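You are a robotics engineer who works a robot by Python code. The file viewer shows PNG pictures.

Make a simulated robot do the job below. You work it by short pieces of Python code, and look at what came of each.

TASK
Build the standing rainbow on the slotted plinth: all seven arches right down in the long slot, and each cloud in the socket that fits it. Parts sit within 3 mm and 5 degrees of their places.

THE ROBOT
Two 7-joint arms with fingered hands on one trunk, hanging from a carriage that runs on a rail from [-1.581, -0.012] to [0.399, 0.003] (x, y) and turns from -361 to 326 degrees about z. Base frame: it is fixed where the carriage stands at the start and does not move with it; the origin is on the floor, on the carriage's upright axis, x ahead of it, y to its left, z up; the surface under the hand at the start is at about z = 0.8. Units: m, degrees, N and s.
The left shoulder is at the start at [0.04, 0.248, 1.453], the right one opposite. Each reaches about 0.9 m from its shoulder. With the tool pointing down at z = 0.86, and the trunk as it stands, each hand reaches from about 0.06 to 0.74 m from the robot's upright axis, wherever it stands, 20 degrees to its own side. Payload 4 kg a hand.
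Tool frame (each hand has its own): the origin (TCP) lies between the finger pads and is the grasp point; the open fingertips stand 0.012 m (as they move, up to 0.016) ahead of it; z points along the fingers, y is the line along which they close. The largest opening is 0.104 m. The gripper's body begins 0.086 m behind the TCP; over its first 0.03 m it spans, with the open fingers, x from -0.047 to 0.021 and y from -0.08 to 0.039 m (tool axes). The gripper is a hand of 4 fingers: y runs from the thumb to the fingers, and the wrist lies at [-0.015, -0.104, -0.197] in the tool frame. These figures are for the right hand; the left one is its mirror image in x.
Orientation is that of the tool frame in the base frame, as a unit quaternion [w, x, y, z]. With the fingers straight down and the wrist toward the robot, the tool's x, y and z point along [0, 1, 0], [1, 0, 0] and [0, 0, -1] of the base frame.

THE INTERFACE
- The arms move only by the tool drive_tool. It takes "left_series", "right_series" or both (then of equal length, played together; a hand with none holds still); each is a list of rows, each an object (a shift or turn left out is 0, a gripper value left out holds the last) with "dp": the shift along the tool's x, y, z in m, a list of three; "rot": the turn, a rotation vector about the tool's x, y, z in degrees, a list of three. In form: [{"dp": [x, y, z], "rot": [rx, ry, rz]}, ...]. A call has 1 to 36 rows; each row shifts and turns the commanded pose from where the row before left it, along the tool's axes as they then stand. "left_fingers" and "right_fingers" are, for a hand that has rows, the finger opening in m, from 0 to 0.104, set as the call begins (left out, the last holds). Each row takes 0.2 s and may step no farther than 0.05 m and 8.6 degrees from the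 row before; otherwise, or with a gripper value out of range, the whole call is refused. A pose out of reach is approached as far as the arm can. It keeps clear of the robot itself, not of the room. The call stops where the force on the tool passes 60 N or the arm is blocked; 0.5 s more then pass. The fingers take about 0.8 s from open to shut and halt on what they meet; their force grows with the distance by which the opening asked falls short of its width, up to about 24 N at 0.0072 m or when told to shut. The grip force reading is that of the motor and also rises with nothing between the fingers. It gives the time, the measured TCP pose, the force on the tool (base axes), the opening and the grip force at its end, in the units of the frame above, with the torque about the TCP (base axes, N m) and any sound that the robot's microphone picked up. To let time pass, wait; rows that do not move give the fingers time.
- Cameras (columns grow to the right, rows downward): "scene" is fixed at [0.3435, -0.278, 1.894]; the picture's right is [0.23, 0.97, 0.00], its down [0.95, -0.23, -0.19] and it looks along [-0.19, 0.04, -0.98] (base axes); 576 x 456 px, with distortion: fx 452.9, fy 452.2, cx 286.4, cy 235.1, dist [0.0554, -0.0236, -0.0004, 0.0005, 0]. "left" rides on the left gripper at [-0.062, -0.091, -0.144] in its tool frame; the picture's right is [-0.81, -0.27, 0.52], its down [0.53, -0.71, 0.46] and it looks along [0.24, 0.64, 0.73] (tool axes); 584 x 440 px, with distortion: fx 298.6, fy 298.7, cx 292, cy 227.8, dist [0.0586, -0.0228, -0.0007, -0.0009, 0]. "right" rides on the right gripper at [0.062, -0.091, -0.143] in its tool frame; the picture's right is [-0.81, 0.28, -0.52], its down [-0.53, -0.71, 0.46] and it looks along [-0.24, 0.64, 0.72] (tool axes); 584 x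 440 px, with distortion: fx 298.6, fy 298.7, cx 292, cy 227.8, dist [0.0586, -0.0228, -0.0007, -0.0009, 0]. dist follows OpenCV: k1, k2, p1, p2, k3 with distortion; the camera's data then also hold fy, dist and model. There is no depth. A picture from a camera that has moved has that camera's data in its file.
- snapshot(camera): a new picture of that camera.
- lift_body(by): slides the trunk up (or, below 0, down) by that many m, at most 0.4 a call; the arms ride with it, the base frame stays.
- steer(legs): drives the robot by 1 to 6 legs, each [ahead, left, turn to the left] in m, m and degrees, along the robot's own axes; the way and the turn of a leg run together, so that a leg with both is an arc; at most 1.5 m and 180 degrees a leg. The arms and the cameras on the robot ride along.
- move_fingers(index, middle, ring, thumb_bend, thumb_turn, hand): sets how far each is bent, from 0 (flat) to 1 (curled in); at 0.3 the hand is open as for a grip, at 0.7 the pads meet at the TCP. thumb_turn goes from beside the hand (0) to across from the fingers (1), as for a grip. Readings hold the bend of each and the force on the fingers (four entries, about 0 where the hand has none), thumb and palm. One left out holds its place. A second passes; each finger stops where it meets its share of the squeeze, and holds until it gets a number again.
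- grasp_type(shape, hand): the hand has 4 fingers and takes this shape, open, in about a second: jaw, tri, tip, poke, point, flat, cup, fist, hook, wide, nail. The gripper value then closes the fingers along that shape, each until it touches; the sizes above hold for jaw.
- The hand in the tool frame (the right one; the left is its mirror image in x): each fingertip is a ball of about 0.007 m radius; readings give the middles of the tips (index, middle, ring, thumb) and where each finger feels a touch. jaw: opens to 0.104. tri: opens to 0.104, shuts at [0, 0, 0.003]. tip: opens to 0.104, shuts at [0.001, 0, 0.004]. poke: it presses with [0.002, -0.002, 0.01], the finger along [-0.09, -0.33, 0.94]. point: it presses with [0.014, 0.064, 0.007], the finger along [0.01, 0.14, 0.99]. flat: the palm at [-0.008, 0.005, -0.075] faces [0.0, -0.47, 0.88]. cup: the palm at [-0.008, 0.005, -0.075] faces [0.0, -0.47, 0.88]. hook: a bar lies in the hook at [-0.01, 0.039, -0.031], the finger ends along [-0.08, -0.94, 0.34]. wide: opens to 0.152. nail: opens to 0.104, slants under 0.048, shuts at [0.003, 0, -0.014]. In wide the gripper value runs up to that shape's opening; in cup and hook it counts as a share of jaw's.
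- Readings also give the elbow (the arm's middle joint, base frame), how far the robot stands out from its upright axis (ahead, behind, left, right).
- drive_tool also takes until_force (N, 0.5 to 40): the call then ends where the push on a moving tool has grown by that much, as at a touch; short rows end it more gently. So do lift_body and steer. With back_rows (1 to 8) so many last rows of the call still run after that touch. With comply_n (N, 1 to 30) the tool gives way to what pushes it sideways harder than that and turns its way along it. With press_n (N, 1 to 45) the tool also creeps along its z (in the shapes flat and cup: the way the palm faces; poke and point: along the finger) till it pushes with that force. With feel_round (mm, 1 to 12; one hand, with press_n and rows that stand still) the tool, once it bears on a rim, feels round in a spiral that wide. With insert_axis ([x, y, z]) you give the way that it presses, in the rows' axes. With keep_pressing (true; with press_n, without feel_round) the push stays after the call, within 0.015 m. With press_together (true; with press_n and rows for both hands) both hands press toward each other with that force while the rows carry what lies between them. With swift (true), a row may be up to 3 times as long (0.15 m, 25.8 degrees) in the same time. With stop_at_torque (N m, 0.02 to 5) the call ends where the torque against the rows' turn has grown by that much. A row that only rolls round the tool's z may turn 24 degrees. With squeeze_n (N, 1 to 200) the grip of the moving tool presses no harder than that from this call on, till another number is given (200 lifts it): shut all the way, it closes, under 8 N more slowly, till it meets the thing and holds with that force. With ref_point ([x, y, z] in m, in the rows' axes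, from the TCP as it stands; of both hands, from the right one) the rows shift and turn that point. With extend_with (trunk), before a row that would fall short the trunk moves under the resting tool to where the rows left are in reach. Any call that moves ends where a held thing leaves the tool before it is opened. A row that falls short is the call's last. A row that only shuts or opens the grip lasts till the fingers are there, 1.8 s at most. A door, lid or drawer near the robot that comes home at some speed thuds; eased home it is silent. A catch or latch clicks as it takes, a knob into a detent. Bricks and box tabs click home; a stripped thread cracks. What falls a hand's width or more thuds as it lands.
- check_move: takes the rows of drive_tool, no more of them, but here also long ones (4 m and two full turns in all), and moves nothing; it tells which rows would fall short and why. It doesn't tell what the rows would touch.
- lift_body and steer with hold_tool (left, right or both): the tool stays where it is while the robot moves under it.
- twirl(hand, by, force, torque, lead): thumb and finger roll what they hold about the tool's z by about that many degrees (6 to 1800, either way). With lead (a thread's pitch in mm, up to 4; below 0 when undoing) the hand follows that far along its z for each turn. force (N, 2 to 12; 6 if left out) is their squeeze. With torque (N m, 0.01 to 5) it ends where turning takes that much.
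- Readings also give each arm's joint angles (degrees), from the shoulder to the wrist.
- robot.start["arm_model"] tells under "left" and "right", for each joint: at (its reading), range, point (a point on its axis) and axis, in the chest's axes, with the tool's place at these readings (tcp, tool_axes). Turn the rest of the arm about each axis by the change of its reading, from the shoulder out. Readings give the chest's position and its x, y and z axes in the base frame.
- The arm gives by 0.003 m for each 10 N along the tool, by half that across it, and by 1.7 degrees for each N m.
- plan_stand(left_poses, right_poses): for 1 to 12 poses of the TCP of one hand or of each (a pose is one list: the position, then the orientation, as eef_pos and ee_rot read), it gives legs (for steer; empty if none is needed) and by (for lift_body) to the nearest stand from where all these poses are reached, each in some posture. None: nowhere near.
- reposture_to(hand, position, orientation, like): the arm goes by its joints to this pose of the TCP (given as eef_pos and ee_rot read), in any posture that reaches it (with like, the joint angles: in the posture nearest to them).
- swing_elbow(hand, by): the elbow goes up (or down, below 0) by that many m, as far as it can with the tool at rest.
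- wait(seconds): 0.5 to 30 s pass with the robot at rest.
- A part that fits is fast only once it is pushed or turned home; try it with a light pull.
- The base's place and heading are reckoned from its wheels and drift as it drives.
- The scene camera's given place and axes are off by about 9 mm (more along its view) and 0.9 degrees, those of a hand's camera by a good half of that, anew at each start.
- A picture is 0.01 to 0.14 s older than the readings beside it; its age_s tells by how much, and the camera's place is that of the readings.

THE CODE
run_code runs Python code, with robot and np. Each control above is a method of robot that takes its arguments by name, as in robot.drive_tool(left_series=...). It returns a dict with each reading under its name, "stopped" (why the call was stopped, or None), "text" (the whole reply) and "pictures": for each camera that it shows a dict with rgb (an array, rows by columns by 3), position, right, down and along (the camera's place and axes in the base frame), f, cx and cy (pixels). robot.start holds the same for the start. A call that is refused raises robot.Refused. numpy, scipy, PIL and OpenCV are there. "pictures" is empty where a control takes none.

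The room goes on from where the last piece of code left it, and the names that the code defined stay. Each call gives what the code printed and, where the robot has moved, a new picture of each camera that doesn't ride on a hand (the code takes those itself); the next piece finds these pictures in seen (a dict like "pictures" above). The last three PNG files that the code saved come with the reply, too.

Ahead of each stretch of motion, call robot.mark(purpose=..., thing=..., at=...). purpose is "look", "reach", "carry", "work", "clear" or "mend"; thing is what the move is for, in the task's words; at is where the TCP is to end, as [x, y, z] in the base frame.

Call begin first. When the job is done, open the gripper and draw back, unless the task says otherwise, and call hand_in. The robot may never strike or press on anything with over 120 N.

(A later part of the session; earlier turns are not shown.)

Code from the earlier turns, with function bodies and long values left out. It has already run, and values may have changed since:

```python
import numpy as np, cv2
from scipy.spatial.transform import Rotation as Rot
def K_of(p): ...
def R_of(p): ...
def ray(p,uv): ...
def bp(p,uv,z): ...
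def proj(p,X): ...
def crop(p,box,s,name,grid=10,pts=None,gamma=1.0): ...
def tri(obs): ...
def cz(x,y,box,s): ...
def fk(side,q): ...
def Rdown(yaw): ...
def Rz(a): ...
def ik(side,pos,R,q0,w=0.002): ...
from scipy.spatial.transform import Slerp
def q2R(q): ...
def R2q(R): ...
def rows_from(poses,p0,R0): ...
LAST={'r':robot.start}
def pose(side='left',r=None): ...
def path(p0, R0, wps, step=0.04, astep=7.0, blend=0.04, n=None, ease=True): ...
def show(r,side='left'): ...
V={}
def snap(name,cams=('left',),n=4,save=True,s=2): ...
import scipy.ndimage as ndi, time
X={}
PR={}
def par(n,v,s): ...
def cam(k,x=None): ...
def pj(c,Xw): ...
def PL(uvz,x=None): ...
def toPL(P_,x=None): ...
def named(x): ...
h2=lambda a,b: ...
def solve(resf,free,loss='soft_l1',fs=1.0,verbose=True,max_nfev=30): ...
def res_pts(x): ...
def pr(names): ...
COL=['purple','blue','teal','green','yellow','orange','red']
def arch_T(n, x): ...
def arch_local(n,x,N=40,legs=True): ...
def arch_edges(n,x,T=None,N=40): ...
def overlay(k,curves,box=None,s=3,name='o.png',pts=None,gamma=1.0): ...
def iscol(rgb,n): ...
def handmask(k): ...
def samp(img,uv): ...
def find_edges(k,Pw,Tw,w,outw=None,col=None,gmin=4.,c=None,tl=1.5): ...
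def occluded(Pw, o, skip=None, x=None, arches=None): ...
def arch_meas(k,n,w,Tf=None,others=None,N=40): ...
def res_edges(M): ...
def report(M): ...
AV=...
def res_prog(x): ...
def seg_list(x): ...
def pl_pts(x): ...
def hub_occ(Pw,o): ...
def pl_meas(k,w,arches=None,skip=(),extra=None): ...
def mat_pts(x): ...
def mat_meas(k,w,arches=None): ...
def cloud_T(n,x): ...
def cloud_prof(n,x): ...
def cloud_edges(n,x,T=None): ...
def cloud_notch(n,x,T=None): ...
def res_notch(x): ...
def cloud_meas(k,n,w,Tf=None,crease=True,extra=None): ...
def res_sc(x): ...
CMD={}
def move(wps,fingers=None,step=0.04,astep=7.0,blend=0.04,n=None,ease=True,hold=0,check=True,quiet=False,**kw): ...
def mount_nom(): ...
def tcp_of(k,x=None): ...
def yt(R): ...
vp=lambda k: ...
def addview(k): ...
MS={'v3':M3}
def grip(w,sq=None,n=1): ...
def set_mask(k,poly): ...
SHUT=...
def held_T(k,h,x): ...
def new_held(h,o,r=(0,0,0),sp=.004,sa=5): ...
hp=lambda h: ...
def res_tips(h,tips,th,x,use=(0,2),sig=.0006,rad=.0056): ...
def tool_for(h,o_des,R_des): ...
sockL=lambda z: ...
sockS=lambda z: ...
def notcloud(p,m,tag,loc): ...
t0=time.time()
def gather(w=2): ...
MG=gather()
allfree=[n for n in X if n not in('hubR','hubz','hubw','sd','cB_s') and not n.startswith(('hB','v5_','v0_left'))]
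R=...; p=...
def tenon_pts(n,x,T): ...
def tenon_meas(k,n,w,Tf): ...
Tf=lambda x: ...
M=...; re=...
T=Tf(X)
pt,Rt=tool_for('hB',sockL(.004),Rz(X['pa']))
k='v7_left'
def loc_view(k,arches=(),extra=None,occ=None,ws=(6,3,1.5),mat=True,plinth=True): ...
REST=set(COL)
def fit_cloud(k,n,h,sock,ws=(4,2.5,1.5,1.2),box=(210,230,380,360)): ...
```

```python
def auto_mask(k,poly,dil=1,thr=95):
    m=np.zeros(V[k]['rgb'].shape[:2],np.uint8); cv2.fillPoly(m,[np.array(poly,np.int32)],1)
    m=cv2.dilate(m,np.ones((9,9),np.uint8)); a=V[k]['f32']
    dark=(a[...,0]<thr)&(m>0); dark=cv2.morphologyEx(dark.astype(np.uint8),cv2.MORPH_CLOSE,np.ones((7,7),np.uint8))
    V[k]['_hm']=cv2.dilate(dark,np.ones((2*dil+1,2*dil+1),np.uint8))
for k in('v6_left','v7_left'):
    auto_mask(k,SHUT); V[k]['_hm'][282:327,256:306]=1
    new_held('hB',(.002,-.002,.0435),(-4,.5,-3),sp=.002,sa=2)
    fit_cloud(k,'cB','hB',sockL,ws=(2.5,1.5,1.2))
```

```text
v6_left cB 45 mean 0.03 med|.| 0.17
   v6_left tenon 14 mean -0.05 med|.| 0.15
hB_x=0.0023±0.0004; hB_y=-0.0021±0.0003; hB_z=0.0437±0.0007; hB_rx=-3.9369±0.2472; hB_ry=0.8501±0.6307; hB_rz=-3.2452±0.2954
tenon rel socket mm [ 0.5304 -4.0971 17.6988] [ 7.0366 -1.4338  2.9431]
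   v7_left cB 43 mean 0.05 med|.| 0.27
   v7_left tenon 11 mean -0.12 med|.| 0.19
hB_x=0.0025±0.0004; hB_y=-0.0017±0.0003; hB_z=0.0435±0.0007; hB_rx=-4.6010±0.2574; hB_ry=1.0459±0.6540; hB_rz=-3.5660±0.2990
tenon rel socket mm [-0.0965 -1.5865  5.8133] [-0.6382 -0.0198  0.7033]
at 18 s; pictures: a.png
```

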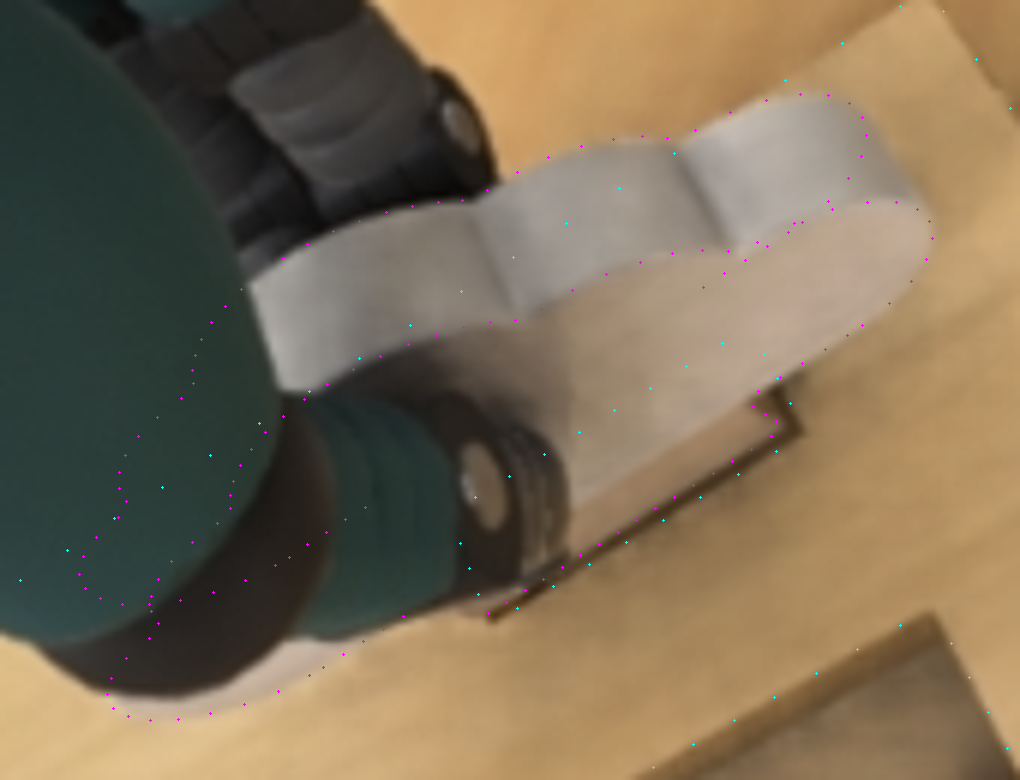

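```python
CMD['p'],CMD['R']=tcp_of('v7_left')
pt,Rt=tool_for('hB',sockL(.002),Rz(X['pa'])); print(pt,yt(Rt))
r=move([(pt,Rt),(pt-[0,0,.0165],Rt)],step=.002,astep=1,blend=0,ease=False,until_force=4)
snap('v8',save=False); k='v8_left'; addview(k); auto_mask(k,SHUT); V[k]['_hm'][282:327,256:306]=1
loc_view(k,('orange','red'),notcloud)
fit_cloud(k,'cB','hB',sockL,ws=(3,2.2,2.1))
```

```text
[ 0.2842 -0.2885  0.8759] [-136.65    4.56   -1.19]
t 20.8 stop None pos [ 0.2835 -0.2891  0.8614] yaw -136.76 tilt [ 4.48 -1.19] F [-0.2, 1.4, 2.3] M [0.0, -0.01, -0.02] w 0.0045 g 12.1
   q [13.3, 78.5, -75.4, 99.7, 114.6, -5.5, -65.9] elbow [0.4579, -0.0836, 1.3626] ff [9.4, 0.7, 3.7, 0.0, 14.3, 0.1] chest [-0.0972, -0.0003, 1.4533]
   rows 11 err mm [-0.7 -0.6  2. ] ["left joints allow a turn about the tool's z of: [180.0, 0.0]"]
   v8_left orange 16 mean 0.06 med|.| 0.24
   v8_left red 24 mean 0.13 med|.| 0.19
   v8_left plinth 89 mean 0.01 med|.| 0.06
   v8_left mat 25 mean 0.08 med|.| 0.19
tcp [ 0.2844 -0.2889  0.8612] [-136.72    4.52   -1.18] read [0.2835, -0.2891, 0.8614]
   v8_left cB 45 mean -0.02 med|.| 0.16
hB_x=0.0024±0.0005; hB_y=-0.0015±0.0003; hB_z=0.0437±0.0007; hB_rx=-4.9231±0.3123; hB_ry=1.0259±0.7159; hB_rz=-3.6516±0.3037
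tenon rel socket mm [  0.3032   0.4645 -12.7784] [-0.3704  0.0209  0.0128]
at 21 s; pictures: scene, a.png
```

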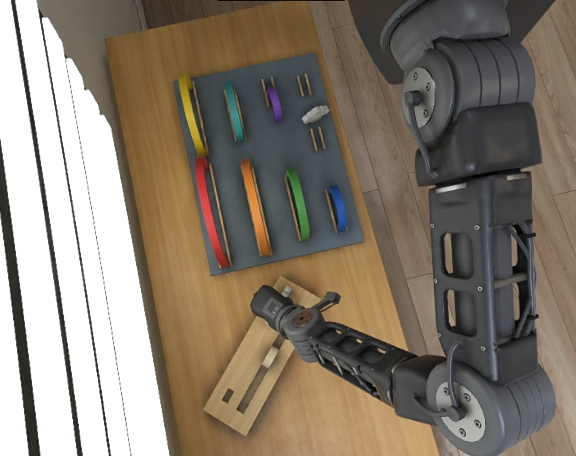

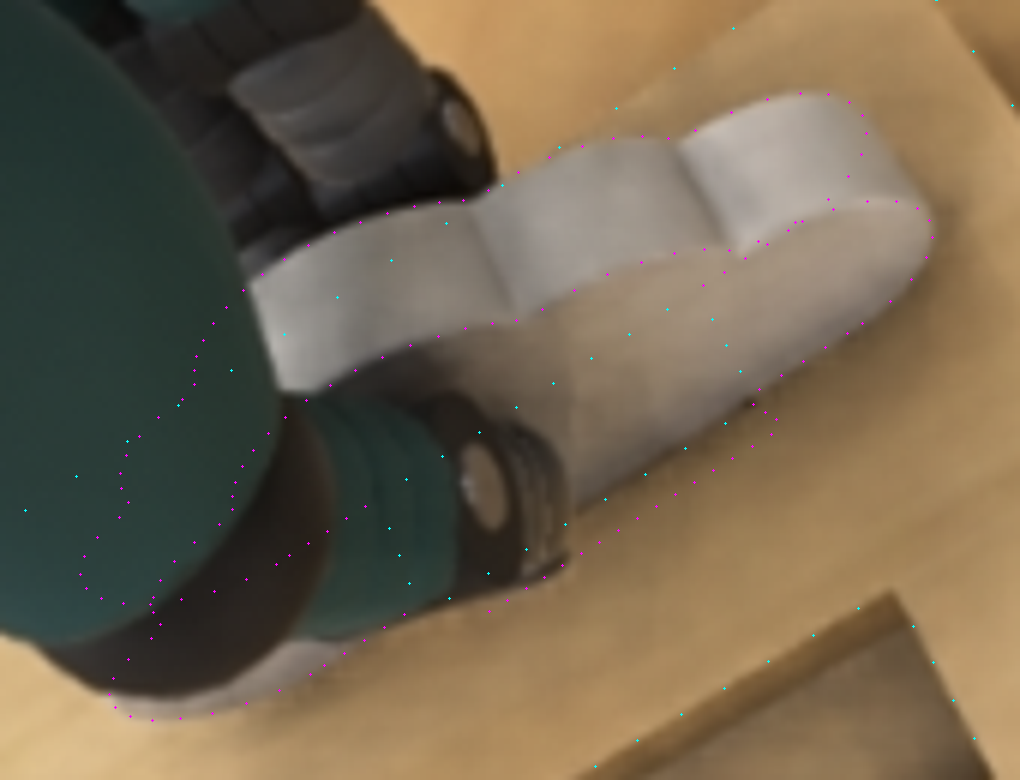

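```python
robot.mark(purpose='work',thing='big cloud',at=(CMD['p']-[0,0,.002]).tolist())
r=move([(CMD['p']-[0,0,.003],CMD['R'])],n=3,ease=False,until_force=4)
robot.mark(purpose='clear',thing='big cloud',at=(CMD['p']+[0,0,.05]).tolist())
r=grip(0.046,n=2)
snap('v9',save=False); k='v9_left'; addview(k)
crop(V[k],(200,220,400,380),5,'a.png')
```

```text
t 22.0 stop stopped in row 3 (left hand): the force on the tool changed by as much as was asked; the commanded pose now lies on the row's line, as far along as the tool got pos [ 0.283  -0.2893  0.861 ] yaw -136.76 tilt [ 4.44 -1.29] F [-0.5, 1.3, 1.9] M [0.0, 0.02, -0.04] w 0.0048 g 12.5
   q [13.4, 78.4, -75.5, 99.7, 114.3, -5.4, -65.6] elbow [0.4579, -0.0836, 1.3626] ff [9.0, 0.8, 3.4, 0.0, 13.7, 0.0] chest [-0.0973, -0.0003, 1.4532]
   rows 3 err mm [-1.  -0.6  4.1] ["left joints allow a turn about the tool's z of: [180.0, 0.0]", "stopped in row 3 (left hand): the force on the tool changed by as much as was asked; the commanded pose now lies on the row's line, as far along as the tool got"]
t 23.5 stop None pos [ 0.2827 -0.2894  0.8608] yaw -136.61 tilt [ 4.48 -1.18] F [-0.2, 0.1, -0.2] M [0.01, -0.01, -0.01] w 0.0462 g 0.1
   q [13.4, 78.3, -75.5, 99.6, 114.3, -5.4, -65.6] elbow [0.4611, -0.0822, 1.3603] ff [0.1, 0.0, 0.1, 0.0, 0.0, 0.0] chest [-0.0972, -0.0003, 1.4532]
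   tips [[-0.0057, 0.0302, 0.0037], [0.0113, 0.0297, 0.0043], [0.0283, 0.0299, -0.0003], [-0.0006, -0.0311, 0.0027]] []
at 24 s; pictures: scene, a.png
```

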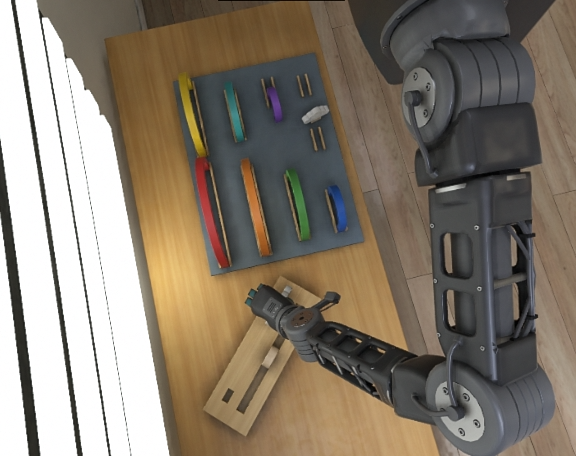

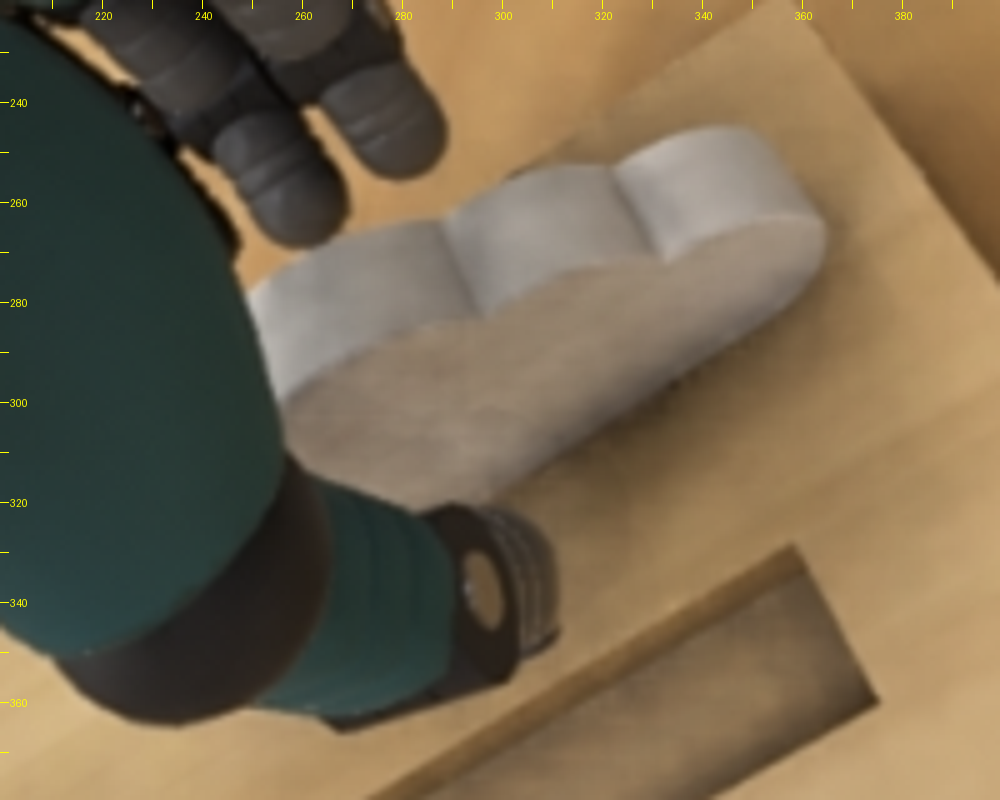

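```python
loc_view('v9_left',('orange','red'),notcloud)
CMD['p'],CMD['R']=tcp_of('v9_left')
new_held('hS',(.008,-.0022,.035),(-4,0,-3),sp=.003,sa=3)
gS,RS=tool_for('hS',np.array([X['cS_x'],X['cS_y'],X['mz']]),Rz(X['cS_a']-180)); print(gS,yt(RS))
p0,R0=CMD['p'],CMD['R']
robot.mark(purpose='reach',thing='small cloud',at=gS.tolist())
r=move([(p0+[0,0,.05],R0),(np.r_[p0[:2]+[-.06,.04],.975],R0),(np.r_[gS[:2]+[.07,-.02],.975],RS),(gS+[0,0,.075],RS),(gS+[0,0,.04],RS)],step=.042)
snap('v10'); addview('v10_left')
```

```text
v9_left orange 18 mean 0.11 med|.| 0.24
   v9_left red 24 mean 0.13 med|.| 0.19
   v9_left plinth 81 mean 0.08 med|.| 0.06
   v9_left mat 25 mean 0.10 med|.| 0.11
tcp [ 0.2841 -0.2892  0.8602] [-136.76    4.47   -1.14] read [0.2827, -0.2894, 0.8608]
[-0.1609 -0.0826  0.8389] [-168.34    4.     -0.1 ]
t 27.6 stop None pos [-0.1594 -0.0836  0.8727] yaw -168.31 tilt [ 4.01 -0.16] F [-0.2, -0.7, -0.1] M [0.0, -0.01, 0.02] w 0.0462 g 0.1
   q [9.0, 28.3, -93.1, 110.7, -2.3, -50.5, 18.8] elbow [0.2761, -0.0943, 1.1584] ff [0.0, 0.1, 0.0, 0.1, 0.1, 0.0] chest [-0.0972, -0.0003, 1.4532]
   rows 17 err mm [ 1.5 -1.  -6.2] ["left joints allow a turn about the tool's z of: [150.0, -120.0]"]
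at 28 s; pictures: scene, v10_left.png
```

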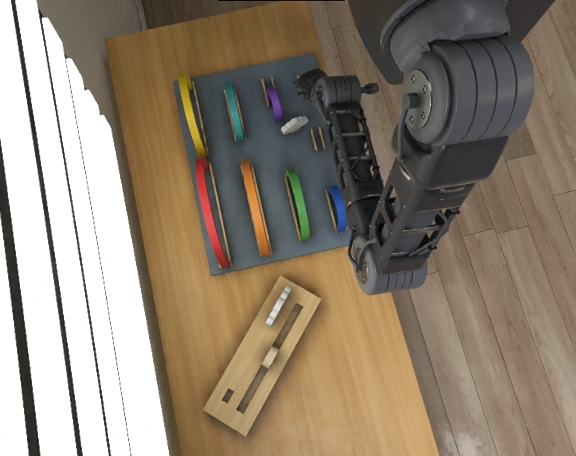

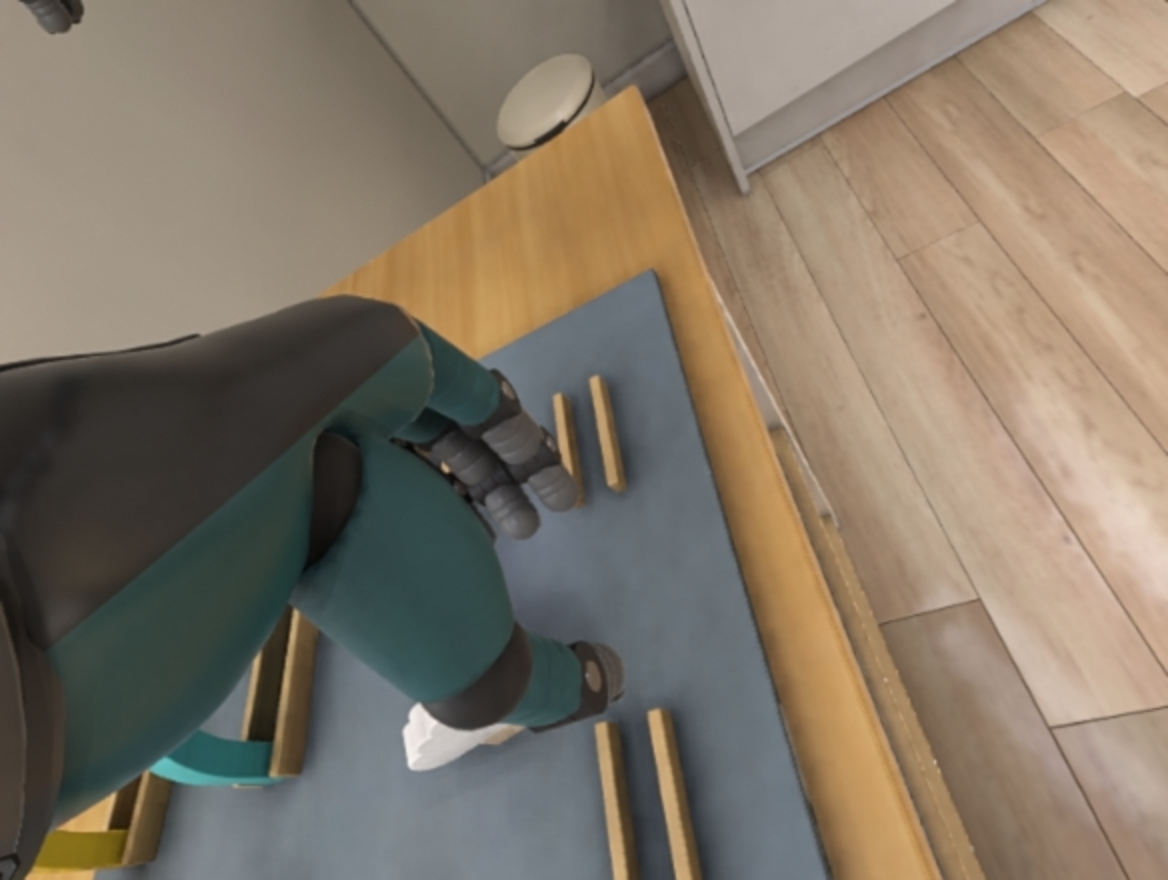

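```python
print(LAST['r']['text'])
snap('v10',('scene',),save=False)
k='v10_left'
loc_view(k,('teal','yellow'),plinth=False,ws=(6,3,1.5))
old={n:X[n] for n in('cS_x','cS_y','cS_a')}
g=bp(cam('v10_scene'),(294.5,124),.835)[0]; print(g)
par('cS_x',g[0],.01);par('cS_y',g[1],.01);par('cS_a',105,10);par('cS_tilt',0,1)
for w in(4,3,2,1.5):
    MC=[cloud_meas('v10_scene','cS',min(w,3),crease=False)]+([cloud_meas(k,'cS',w*2)] if w<4 else [])
    solve(res_edges(MC),['cS_x','cS_y','cS_a','cS_tilt'],loss='cauchy',fs=1.5)
report(MC); pr(['cS_x','cS_y','cS_a','cS_tilt']); print(old)
cc=[cloud_edges('cS',X)[0]]
overlay('v10_scene',cc+[arch_edges(n,X)[0][::3] for n in COL],(165,50,365,280),5,'a.png')
overlay(k,cc,(160,300,360,440),5,'b.png')
```

```text
time_s: 27.6
left_eef_pos: [-0.1594, -0.0836, 0.8727]
left_ee_rot: [-0.028, 0.775, -0.631, 0.021]
left_force: [-0.2, -0.7, -0.1]
left_moment: [0.0, -0.01, 0.02]
left_gripper_width: 0.0462
left_grasp_force: 0.1
left_shape: jaw
left_bend: [0.52, 0.53, 0.52, 0.52, 1.0]
left_finger forces: [0.0, 0.1, 0.0, 0.1, 0.1, 0.0]
left_fingertips: [[-0.0057, 0.0302, 0.0037], [0.0113, 0.0297, 0.0043], [0.028, 0.0309, -0.0001], [-0.0006, -0.0311, 0.0027]]
left_joint angles: [9.0, 28.3, -93.1, 110.7, -2.3, -50.5, 18.8]
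left_elbow: [0.2761, -0.0943, 1.1584]
right_eef_pos: [-0.4861, -0.2032, 1.0102]
right_ee_rot: [0.0, 1.0, -0.011, 0.001]
right_force: [-0.4, 0.2, -0.6]
right_moment: [0.01, 0.04, 0.01]
right_gripper_width: 0.1036
right_grasp_force: 0.1
right_shape: jaw
right_bend: [0.3, 0.3, 0.3, 0.3, 0.97]
right_finger forces: [0.0, 0.0, 0.0, 0.0, 0.0, 0.0]
right_fingertips: [[0.0054, 0.0578, 0.0028], [-0.0111, 0.0587, 0.0041], [-0.0277, 0.0586, -0.0005], [-0.0003, -0.0591, 0.0021]]
right_joint angles: [-55.8, -1.1, 32.4, 138.7, -138.2, 53.7, 152.7]
right_elbow: [-0.3494, 0.2172, 1.2509]
left joints allow a turn about the tool's z of: [150.0, -120.0]
trunk travel left (down, up): [-0.576, 0.187]
robot x, y, heading: [-0.0968, 0.0024, -91.2]
stands out: [0.287, 0.29, 0.437, 0.453]
chest position: [-0.0972, -0.0003, 1.4532]
chest axes: [[-0.0223, -0.9998, 0.0], [0.9998, -0.0223, 0.0], [0.0, 0.0, 1.0]]
   v10_left teal 10 mean -0.30 med|.| 0.29
   v10_left yellow 2 mean 0.73 med|.| 0.73
   v10_left mat 19 mean 0.01 med|.| 0.13
tcp [-0.1593 -0.0835  0.874 ] [-168.49    4.21   -0.22] read [-0.1594, -0.0836, 0.8727]
[-0.1375 -0.1473  0.835 ]
   v10_scene cS 64 mean -0.01 med|.| 0.18
   v10_left cS 29 mean -0.07 med|.| 0.27
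cS_x=-0.1395±0.0003; cS_y=-0.1466±0.0002; cS_a=105.7605±0.3983; cS_tilt=0.5602±0.4540
{'cS_x': np.float64(-0.15478544839591368), 'cS_y': np.float64(-0.08941964598599321), 'cS_a': np.float64(104.66599803564282)}
at 28 s; pictures: a.png, b.png
```

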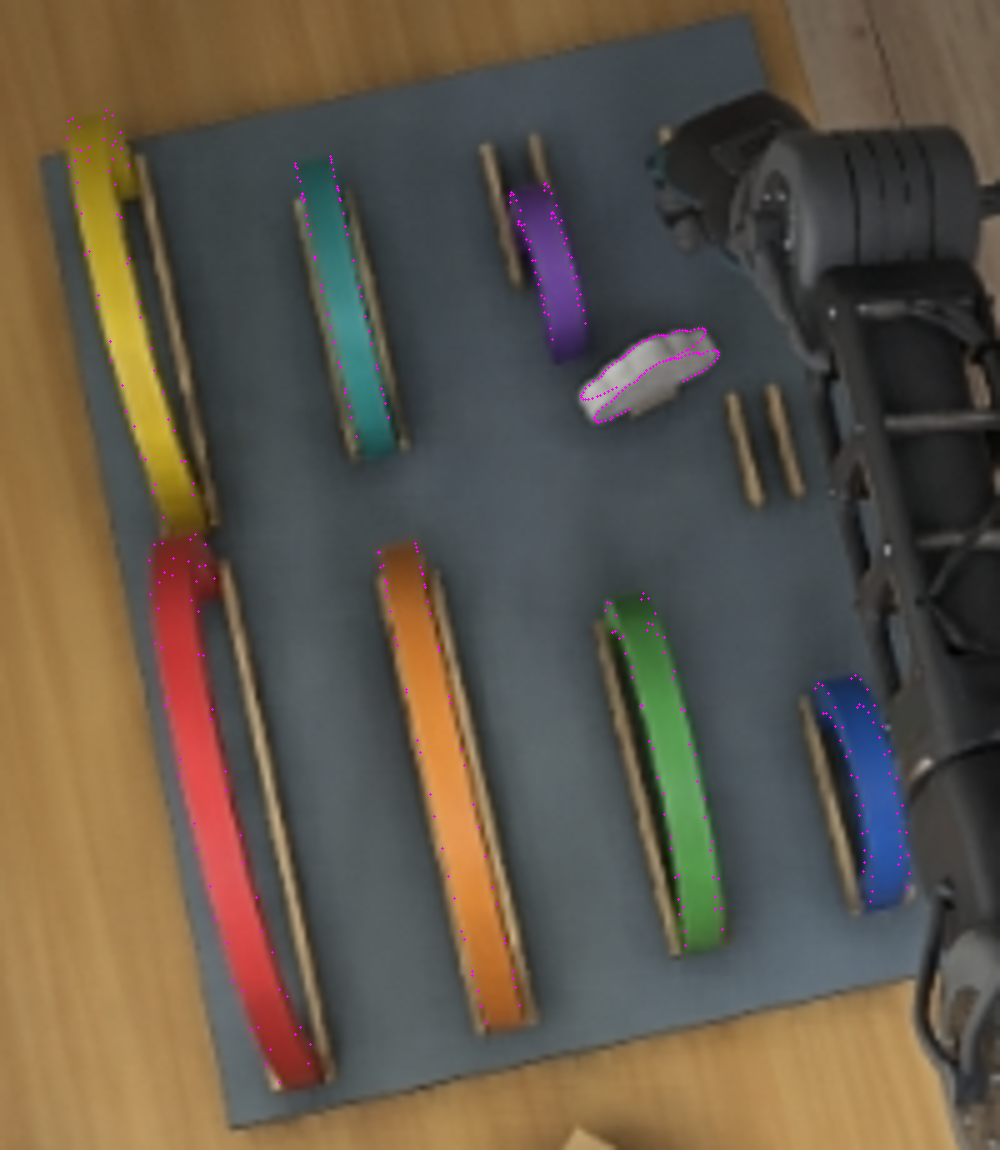

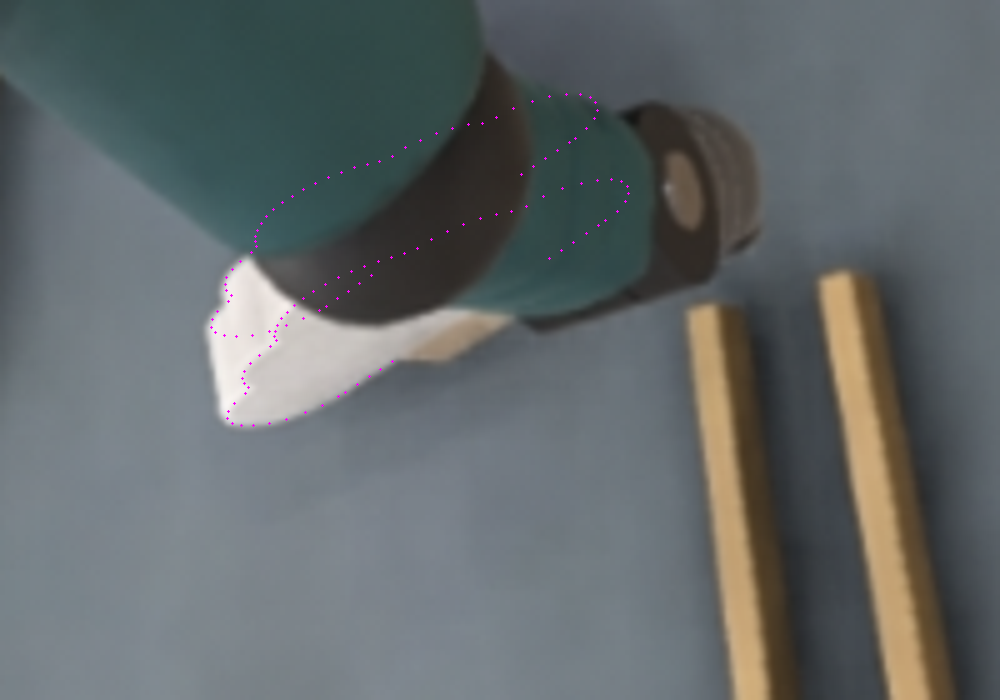

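```python
CMD['p'],CMD['R']=tcp_of('v10_left')
def plan_grasp(n,cx):
    Rc=(X[n+'_Ro']+X[n+'_Ri'])/2
    tips=np.array([[-.0067,.0047],[-.0005,.0035],[.0113,.0037],[.028,.0014]])
    zs=np.linspace(Rc-.01,Rc+.01,201); rad=lambda z:np.hypot(tips[:,0]-cx,tips[:,1]-z)-Rc
    cz_=zs[np.argmin([np.abs(rad(z)-.0005).max() for z in zs])]
    h='h'+n; new_held(h,(cx,-.0070+(cz_-.0035)*np.tan(np.radians(3))-cx*.05,cz_),(-3,0,-3),sp=.003,sa=3)
    o,R=arch_T(n,X); g,Rg=tool_for(h,o,Rz(X[n+'_a'])); print(n,'tips off band middle mm',(rad(cz_)*1e3).round(1),g,yt(Rg)); return g,Rg
g,Rg=plan_grasp('purple',.011)
p0,R0=CMD['p'],CMD['R']
robot.mark(purpose='reach',thing='purple arch',at=g.tolist())
Rm=Slerp([0,1],Rot.from_matrix([R0,Rg]))([.45]).as_matrix()[0]
r=move([(np.r_[p0[:2]+[-.025,-.02],.915],Rm),(np.r_[g[:2],.912],Rg)],fingers=.05,step=.035,astep=8)
snap('v11'); addview('v11_left')
```

```text
purple tips off band middle mm [ 1.4 -0.4 -2.8  3.9] [-0.2165 -0.1913  0.8647] [-90.13   3.    -0.08]
t 30.5 stop None pos [-0.2202 -0.1915  0.9149] yaw -89.89 tilt [ 2.86 -0.11] F [0.3, 0.7, -0.4] M [0.03, -0.02, 0.03] w 0.0495 g 0.2
   q [-12.1, 1.3, -70.5, 97.5, -43.4, -81.2, 73.0] elbow [0.1301, 0.0124, 1.1336] ff [0.0, 0.0, 0.1, 0.0, 0.0, 0.0] chest [-0.0972, -0.0002, 1.4536]
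   rows 12 err mm [-3.7 -0.2  2.9] ["left joints allow a turn about the tool's z of: [240.0, -20.0]"]
at 30 s; pictures: scene, v11_left.png
```

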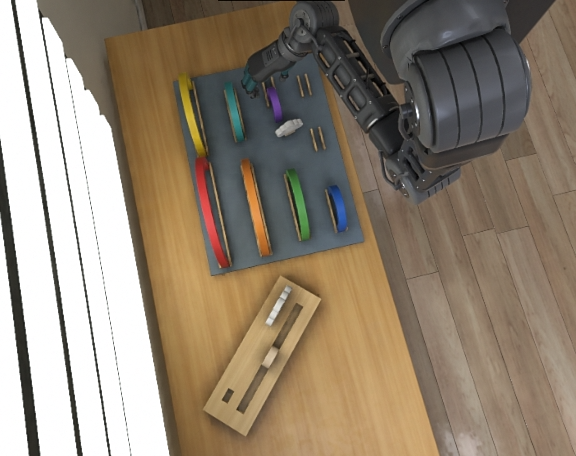

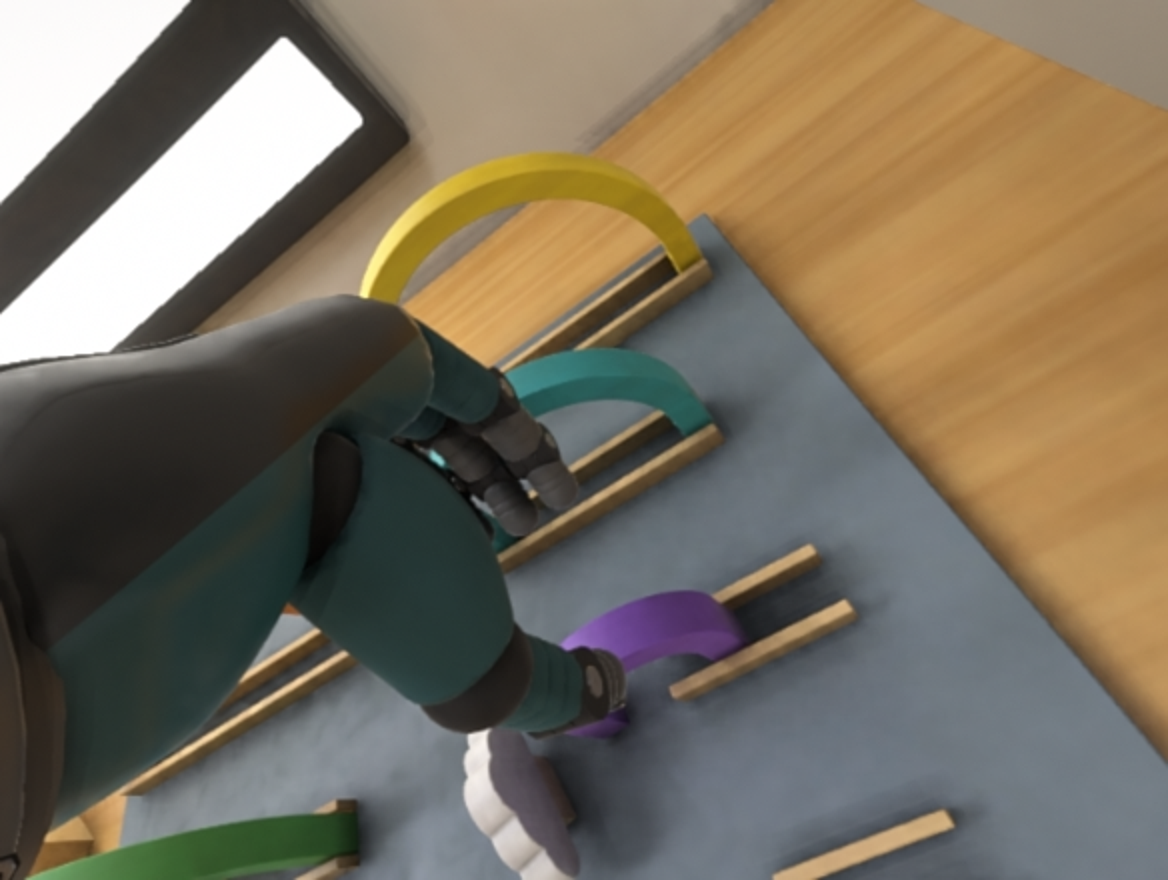

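```python
snap('v11',('scene',),save=False)
def refit_cS(ks,g):
    par('cS_x',g[0],.01);par('cS_y',g[1],.01);par('cS_a',105,10);par('cS_tilt',0,1)
    for w in(4,3,2,1.5):
        MC=[cloud_meas(ks[0],'cS',min(w,3),crease=False)]+([cloud_meas(kk,'cS',w*1.5) for kk in ks[1:]] if w<4 else [])
        solve(res_edges(MC),['cS_x','cS_y','cS_a','cS_tilt'],loss='cauchy',fs=1.5)
    report(MC); pr(['cS_x','cS_y','cS_a','cS_tilt'])
k='v11_left'
loc_view(k,('teal','yellow','green'),plinth=False)
refit_cS(['v11_scene',k],bp(cam('v11_scene'),(289,127.5),.835)[0])
def refit_arch(n,ks,ws=(4,2,1.5)):
    fr=[n+s for s in('_x','_y','_a','_tilt')]; o=[X[f] for f in fr]
    for f,s in zip(fr,(.002,.002,1,1)): PR[f]=(X[f],s)
    for w in ws:
        M=[arch_meas(kk,n,w if 'left' in kk else min(w,2),others={m:arch_T(m,X) for m in REST}) for kk in ks]
        solve(res_edges(M),fr,loss='cauchy',fs=w/1.5)
    report(M); print(n,'shift',np.array([X[f] for f in fr])-o)
refit_arch('purple',[k,'v11_scene','v2_left'])
overlay(k,[cloud_edges('cS',X)[0],arch_edges('purple',X)[0]],(200,260,420,440),5,'b.png')
a=V['v11_scene']['f32']; b=seen['scene']['rgb'].astype(float); print('change since last picture',np.abs(ndi.gaussian_filter((a-b).mean(2),1))[110:145,270:310].max())
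```

```text
v11_left teal 29 mean -0.01 med|.| 0.07
   v11_left yellow 43 mean 0.01 med|.| 0.09
   v11_left green 18 mean -0.02 med|.| 0.09
   v11_left mat 29 mean 0.22 med|.| 0.31
tcp [-0.2216 -0.1922  0.9146] [-89.96   2.91  -0.12] read [-0.2202, -0.1915, 0.9149]
   v11_scene cS 64 mean 0.03 med|.| 0.08
   v11_left cS 67 mean -0.01 med|.| 0.12
cS_x=-0.1353±0.0002; cS_y=-0.1627±0.0002; cS_a=104.7538±0.2821; cS_tilt=0.1129±0.3438
   v11_left purple 39 mean 0.10 med|.| 0.08
   v11_scene purple 73 mean 0.07 med|.| 0.18
   v2_left purple 75 mean -0.06 med|.| 0.10
purple shift [ 0.0001 -0.0006  0.5701 -0.4653]
change since last picture 0.8013538870556256
at 30 s; pictures: b.png
```

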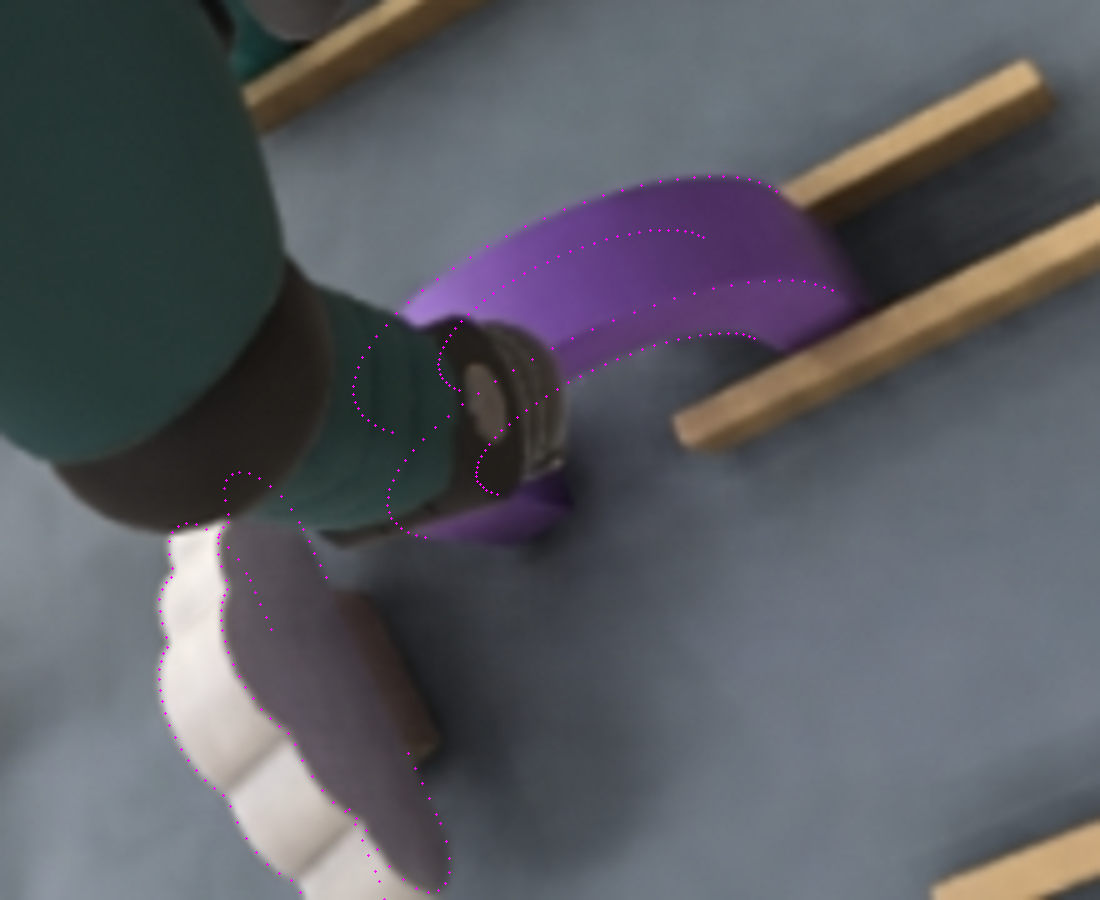

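```python
CMD['p'],CMD['R']=tcp_of('v11_left')
g,Rg=plan_grasp('purple',.011)
r=move([(g+[0,0,.028],Rg),(g,Rg)],step=.02,blend=.015)
snap('v12',save=False); k='v12_left'; addview(k)
loc_view(k,('teal','yellow','green'),plinth=False)
p,R=tcp_of(k); print('err mm',(p-g)*1e3)
if np.abs(p-g).max()<.0025:
    r=grip(0.0,12); snap('v13'); addview('v13_left')
```

```text
purple tips off band middle mm [ 1.4 -0.4 -2.8  3.9] [-0.2164 -0.1917  0.8647] [-89.56   3.    -0.08]
t 31.8 stop None pos [-0.2137 -0.1919  0.8631] yaw -89.55 tilt [ 2.87 -0.22] F [0.3, -0.1, -0.2] M [0.02, 0.03, 0.01] w 0.0495 g 0.1
   q [-11.6, 1.5, -69.3, 89.5, -43.8, -74.7, 78.2] elbow [0.1293, 0.0095, 1.1327] ff [0.0, 0.1, 0.0, 0.1, 0.1, 0.1] chest [-0.0972, -0.0003, 1.4536]
   rows 5 err mm [ 2.7 -0.2 -1.6] ["left joints allow a turn about the tool's z of: [220.0, -20.0]"]
   v12_left teal 30 mean 0.09 med|.| 0.15
   v12_left yellow 48 mean 0.01 med|.| 0.10
   v12_left green 8 mean 0.04 med|.| 0.08
   v12_left mat 22 mean 0.29 med|.| 0.35
tcp [-0.2143 -0.1923  0.8642] [-89.58   2.81  -0.27] read [-0.2137, -0.1919, 0.8631]
err mm [ 2.0816 -0.5547 -0.5199]
t 33.9 stop None pos [-0.2137 -0.192   0.8633] yaw -89.55 tilt [ 2.87 -0.22] F [0.3, -0.9, 1.1] M [-0.01, 0.03, 0.0] w 0.0127 g 8.1
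   q [-11.6, 1.6, -69.3, 89.6, -43.8, -74.8, 78.1] elbow [0.1318, 0.0088, 1.1317] ff [1.6, 0.0, 0.0, 0.0, 1.5, 0.0] chest [-0.0972, -0.0003, 1.4536]
   tips [[-0.006, 0.0109, 0.0047], [0.0113, 0.0118, 0.0045], [0.0277, 0.01, -0.0001], [-0.0003, -0.0214, 0.0024]] []
at 34 s; pictures: scene, v13_left.png
```

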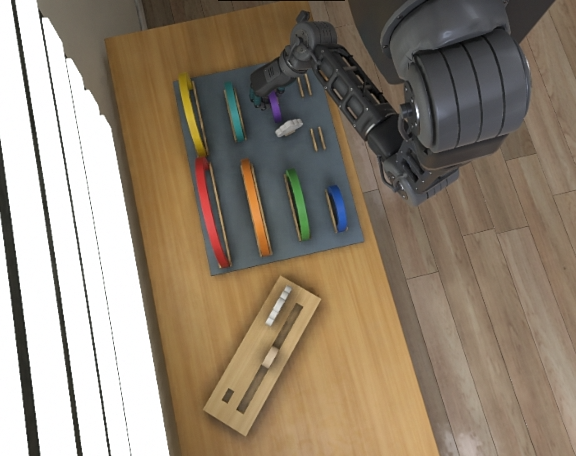

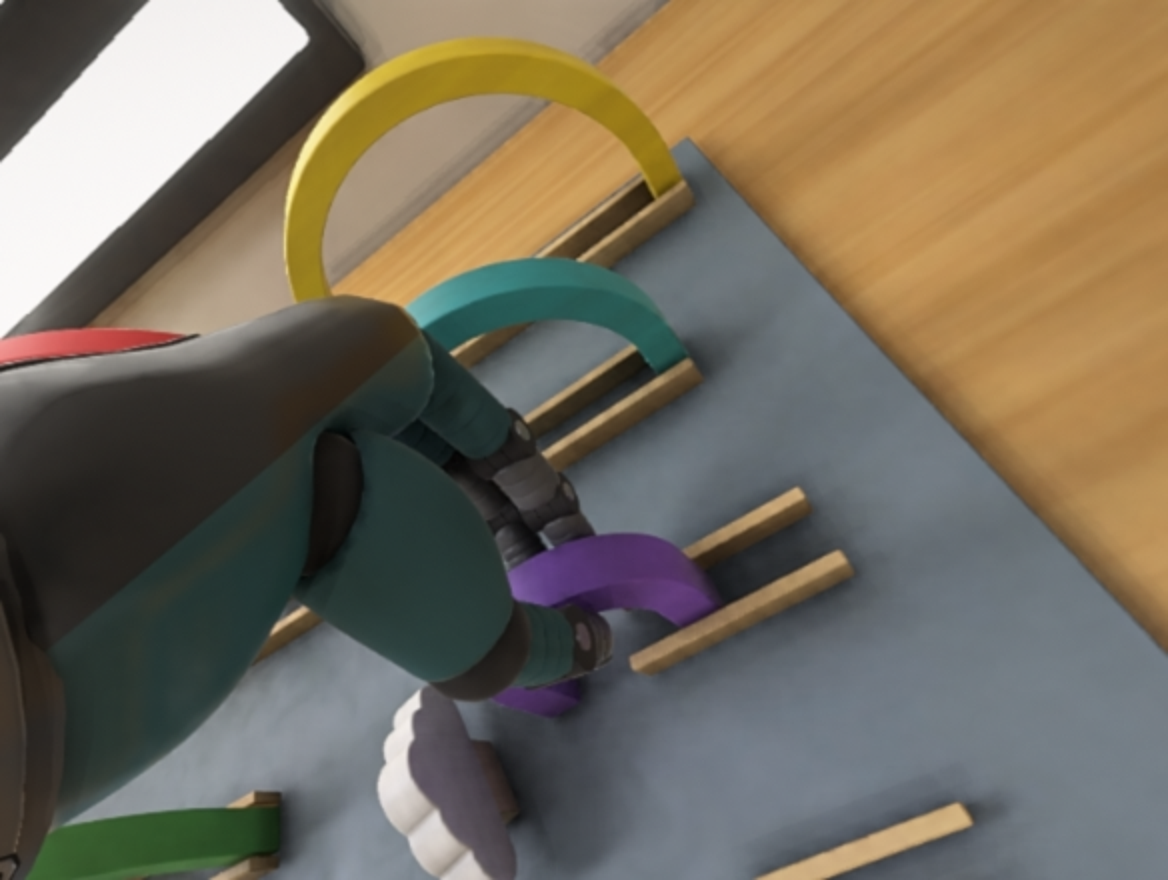

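```python
r=robot.drive_tool(left_series=[{'dp':[0,0,0]}]*2); LAST['r']=r; show(r); print(r['left_fingertips'],r.get('left_touch'))
snap('v13',save=False); k='v13_left'; addview(k)
def hand_mask(k,dil=2):
    m=np.zeros(V[k]['rgb'].shape[:2],np.uint8); cv2.fillPoly(m,[np.array([(0,178),(175,142),(215,158),(272,208),(296,246),(299,262),(256,282),(259,299),(290,298),(308,312),(308,334),(238,352),(213,346),(145,310),(20,440),(0,440)],np.int32)],1); V[k]['_hm']=m
hand_mask(k)
REST.discard('purple')
loc_view(k,('teal','yellow','green'),plinth=False)
def foot_pts(n,x,T):
    o,R=T; L=x['leg']; h=x['th']/2; p=[];t=[];n1=[];n2=[]; Ro,Ri=x[n+'_Ro'],x[n+'_Ri']
    g=np.linspace(-L+.003,-.002,6); f=np.linspace(.2,.8,4)
    for sx in(-1,1):
        for rr,sg in((Ro,1),(Ri,-1)):
            for sy in(-1,1):
                p+=[[sx*rr,sy*h,z] for z in g]; t+=[[0,0,1]]*6; n1+=[[0,sy,0]]*6; n2+=[[sx*sg,0,0]]*6
            p+=[[sx*rr,(2*a-1)*h,-L] for a in f]; t+=[[0,1,0]]*4; n1+=[[0,0,-1]]*4; n2+=[[sx*sg,0,0]]*4
        for sy in(-1,1):
            p+=[[sx*(Ri+a*(Ro-Ri)),sy*h,-L] for a in f]; t+=[[1,0,0]]*4; n1+=[[0,0,-1]]*4; n2+=[[0,sy,0]]*4
    p,t,n1,n2=[np.array(a,float) for a in(p,t,n1,n2)]
    return p@R.T+o,t@R.T,n1@R.T,n2@R.T
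def foot_meas(k,n,w,Tf,others=None,zmin=-1):
    c=cam(k); T=Tf(X); p,t,n1,n2=foot_pts(n,X,T)
    d=c['position']-p; f1=(d*n1).sum(1); f2=(d*n2).sum(1)
    ok,m,nn=find_edges(k,p,t,w,outw=n1+n2,col=n,c=c,tl=1.)
    ok&=(f1*f2<0)&~occluded(p,c['position'],n,arches=dict(others or {},**{n:T}))&(p[:,2]>zmin); idx=np.where(ok)[0]
    return dict(k=k,f=lambda x:foot_pts(n,x,Tf(x))[0][idx],m=m[idx],n=nn[idx],tag=n+' feet',sig=.6)
PLACED={}
def fit_held(k,n,ws=(6,4,2.5,1.5),feet=True,box=None,zmin=-1,s=None,tipuse=(0,),extra_free=(),name='a.png'):
    h='h'+n; Tf=lambda x:held_T(k,h,x); tips=V[k]['rd']['left_fingertips']
    oth={m:arch_T(m,X) for m in REST}; oth.update(PLACED)
    for w in ws:
        M=[arch_meas(k,n,w,Tf=Tf,others=oth,N=70)]+([foot_meas(k,n,w,Tf,oth,zmin)] if feet else [])
        re=res_edges(M); solve(lambda x:np.r_[re(x),res_tips(h,tips,0,x,use=tipuse,sig=.0012)],hp(h)+list(extra_free),loss='cauchy',fs=w/1.2)
    report(M); pr(hp(h)+list(extra_free)); print('tips resid mm',res_tips(h,tips,0,X,use=(0,1,2),sig=.001)); T=Tf(X)
    for f in hp(h): PR[f]=(X[f],PR[f][1])
    ft=toPL(np.array([[sx*(X[n+'_Ro']-.007),0,-X['leg']] for sx in(-1,1)])@T[1].T+T[0])*1e3
    print('feet in plinth frame mm',ft.round(2).tolist(),'centre u %.2f'%ft[:,0].mean(),'euler',Rot.from_matrix(Rz(-X['pa'])@T[1]).as_euler('xyz',degrees=True))
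    cv_=[arch_edges(n,X,T,70)[0],foot_pts(n,X,T)[0]]
    if box is None:
        q=pj(cam(k),np.concatenate(cv_)); box=tuple(int(v) for v in(max(q[:,0].min()-25,0),max(q[:,1].min()-20,0),min(q[:,0].max()+30,584),min(q[:,1].max()+35,440)))
    s=s or max(2,min(7,1100//(box[2]-box[0])))
    overlay(k,cv_,box,s,name,pts=pj(cam(k),pl_pts(X)[0])); return T
T=fit_held(k,'purple',feet=False); print(T[0],Rot.from_matrix(T[1]).as_euler('xyz',degrees=True))
```

```text
t 34.6 stop None pos [-0.2136 -0.1914  0.863 ] yaw -89.54 tilt [ 2.86 -0.1 ] F [0.6, 1.1, 0.6] M [0.04, -0.01, 0.01] w 0.0129 g 11.5
   q [-11.6, 1.6, -69.3, 89.6, -43.8, -74.8, 78.1] elbow [0.1318, 0.0088, 1.1317] ff [6.4, 2.9, 1.3, 0.0, 11.2, 0.1] chest [-0.0972, -0.0002, 1.4536]
[[-0.0063, 0.0112, 0.0047], [0.0111, 0.0109, 0.0032], [0.0271, 0.0095, 0.0001], [0.0, -0.0168, 0.0033]] [[-0.0054, 0.0062, 0.0039], [0.0088, 0.0057, 0.0028], [0.0267, 0.0048, 0.0001], [-0.0001, -0.0116, 0.0023]]
   v13_left teal 28 mean 0.10 med|.| 0.17
   v13_left yellow 48 mean 0.00 med|.| 0.08
   v13_left green 8 mean -0.04 med|.| 0.09
   v13_left mat 22 mean 0.27 med|.| 0.40
tcp [-0.2141 -0.1918  0.8643] [-89.63   2.92  -0.21] read [-0.2136, -0.1914, 0.863]
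   v13_left purple 45 mean 0.01 med|.| 0.07
hpurple_x=0.0095±0.0004; hpurple_y=-0.0033±0.0006; hpurple_z=0.0309±0.0010; hpurple_rx=1.2669±1.7557; hpurple_ry=-0.1209±2.9955; hpurple_rz=-2.3550±0.4202
tips resid mm [-0.6351 -0.4443 -0.8494]
feet in plinth frame mm [[-560.33, 325.71, -25.33], [-516.26, 280.44, -25.54]] centre u -538.30 euler [ 4.1924  0.189  45.7692]
[-0.2048 -0.1869  0.8335] [4.1924 0.189  2.7393]
at 35 s; pictures: scene, a.png
```

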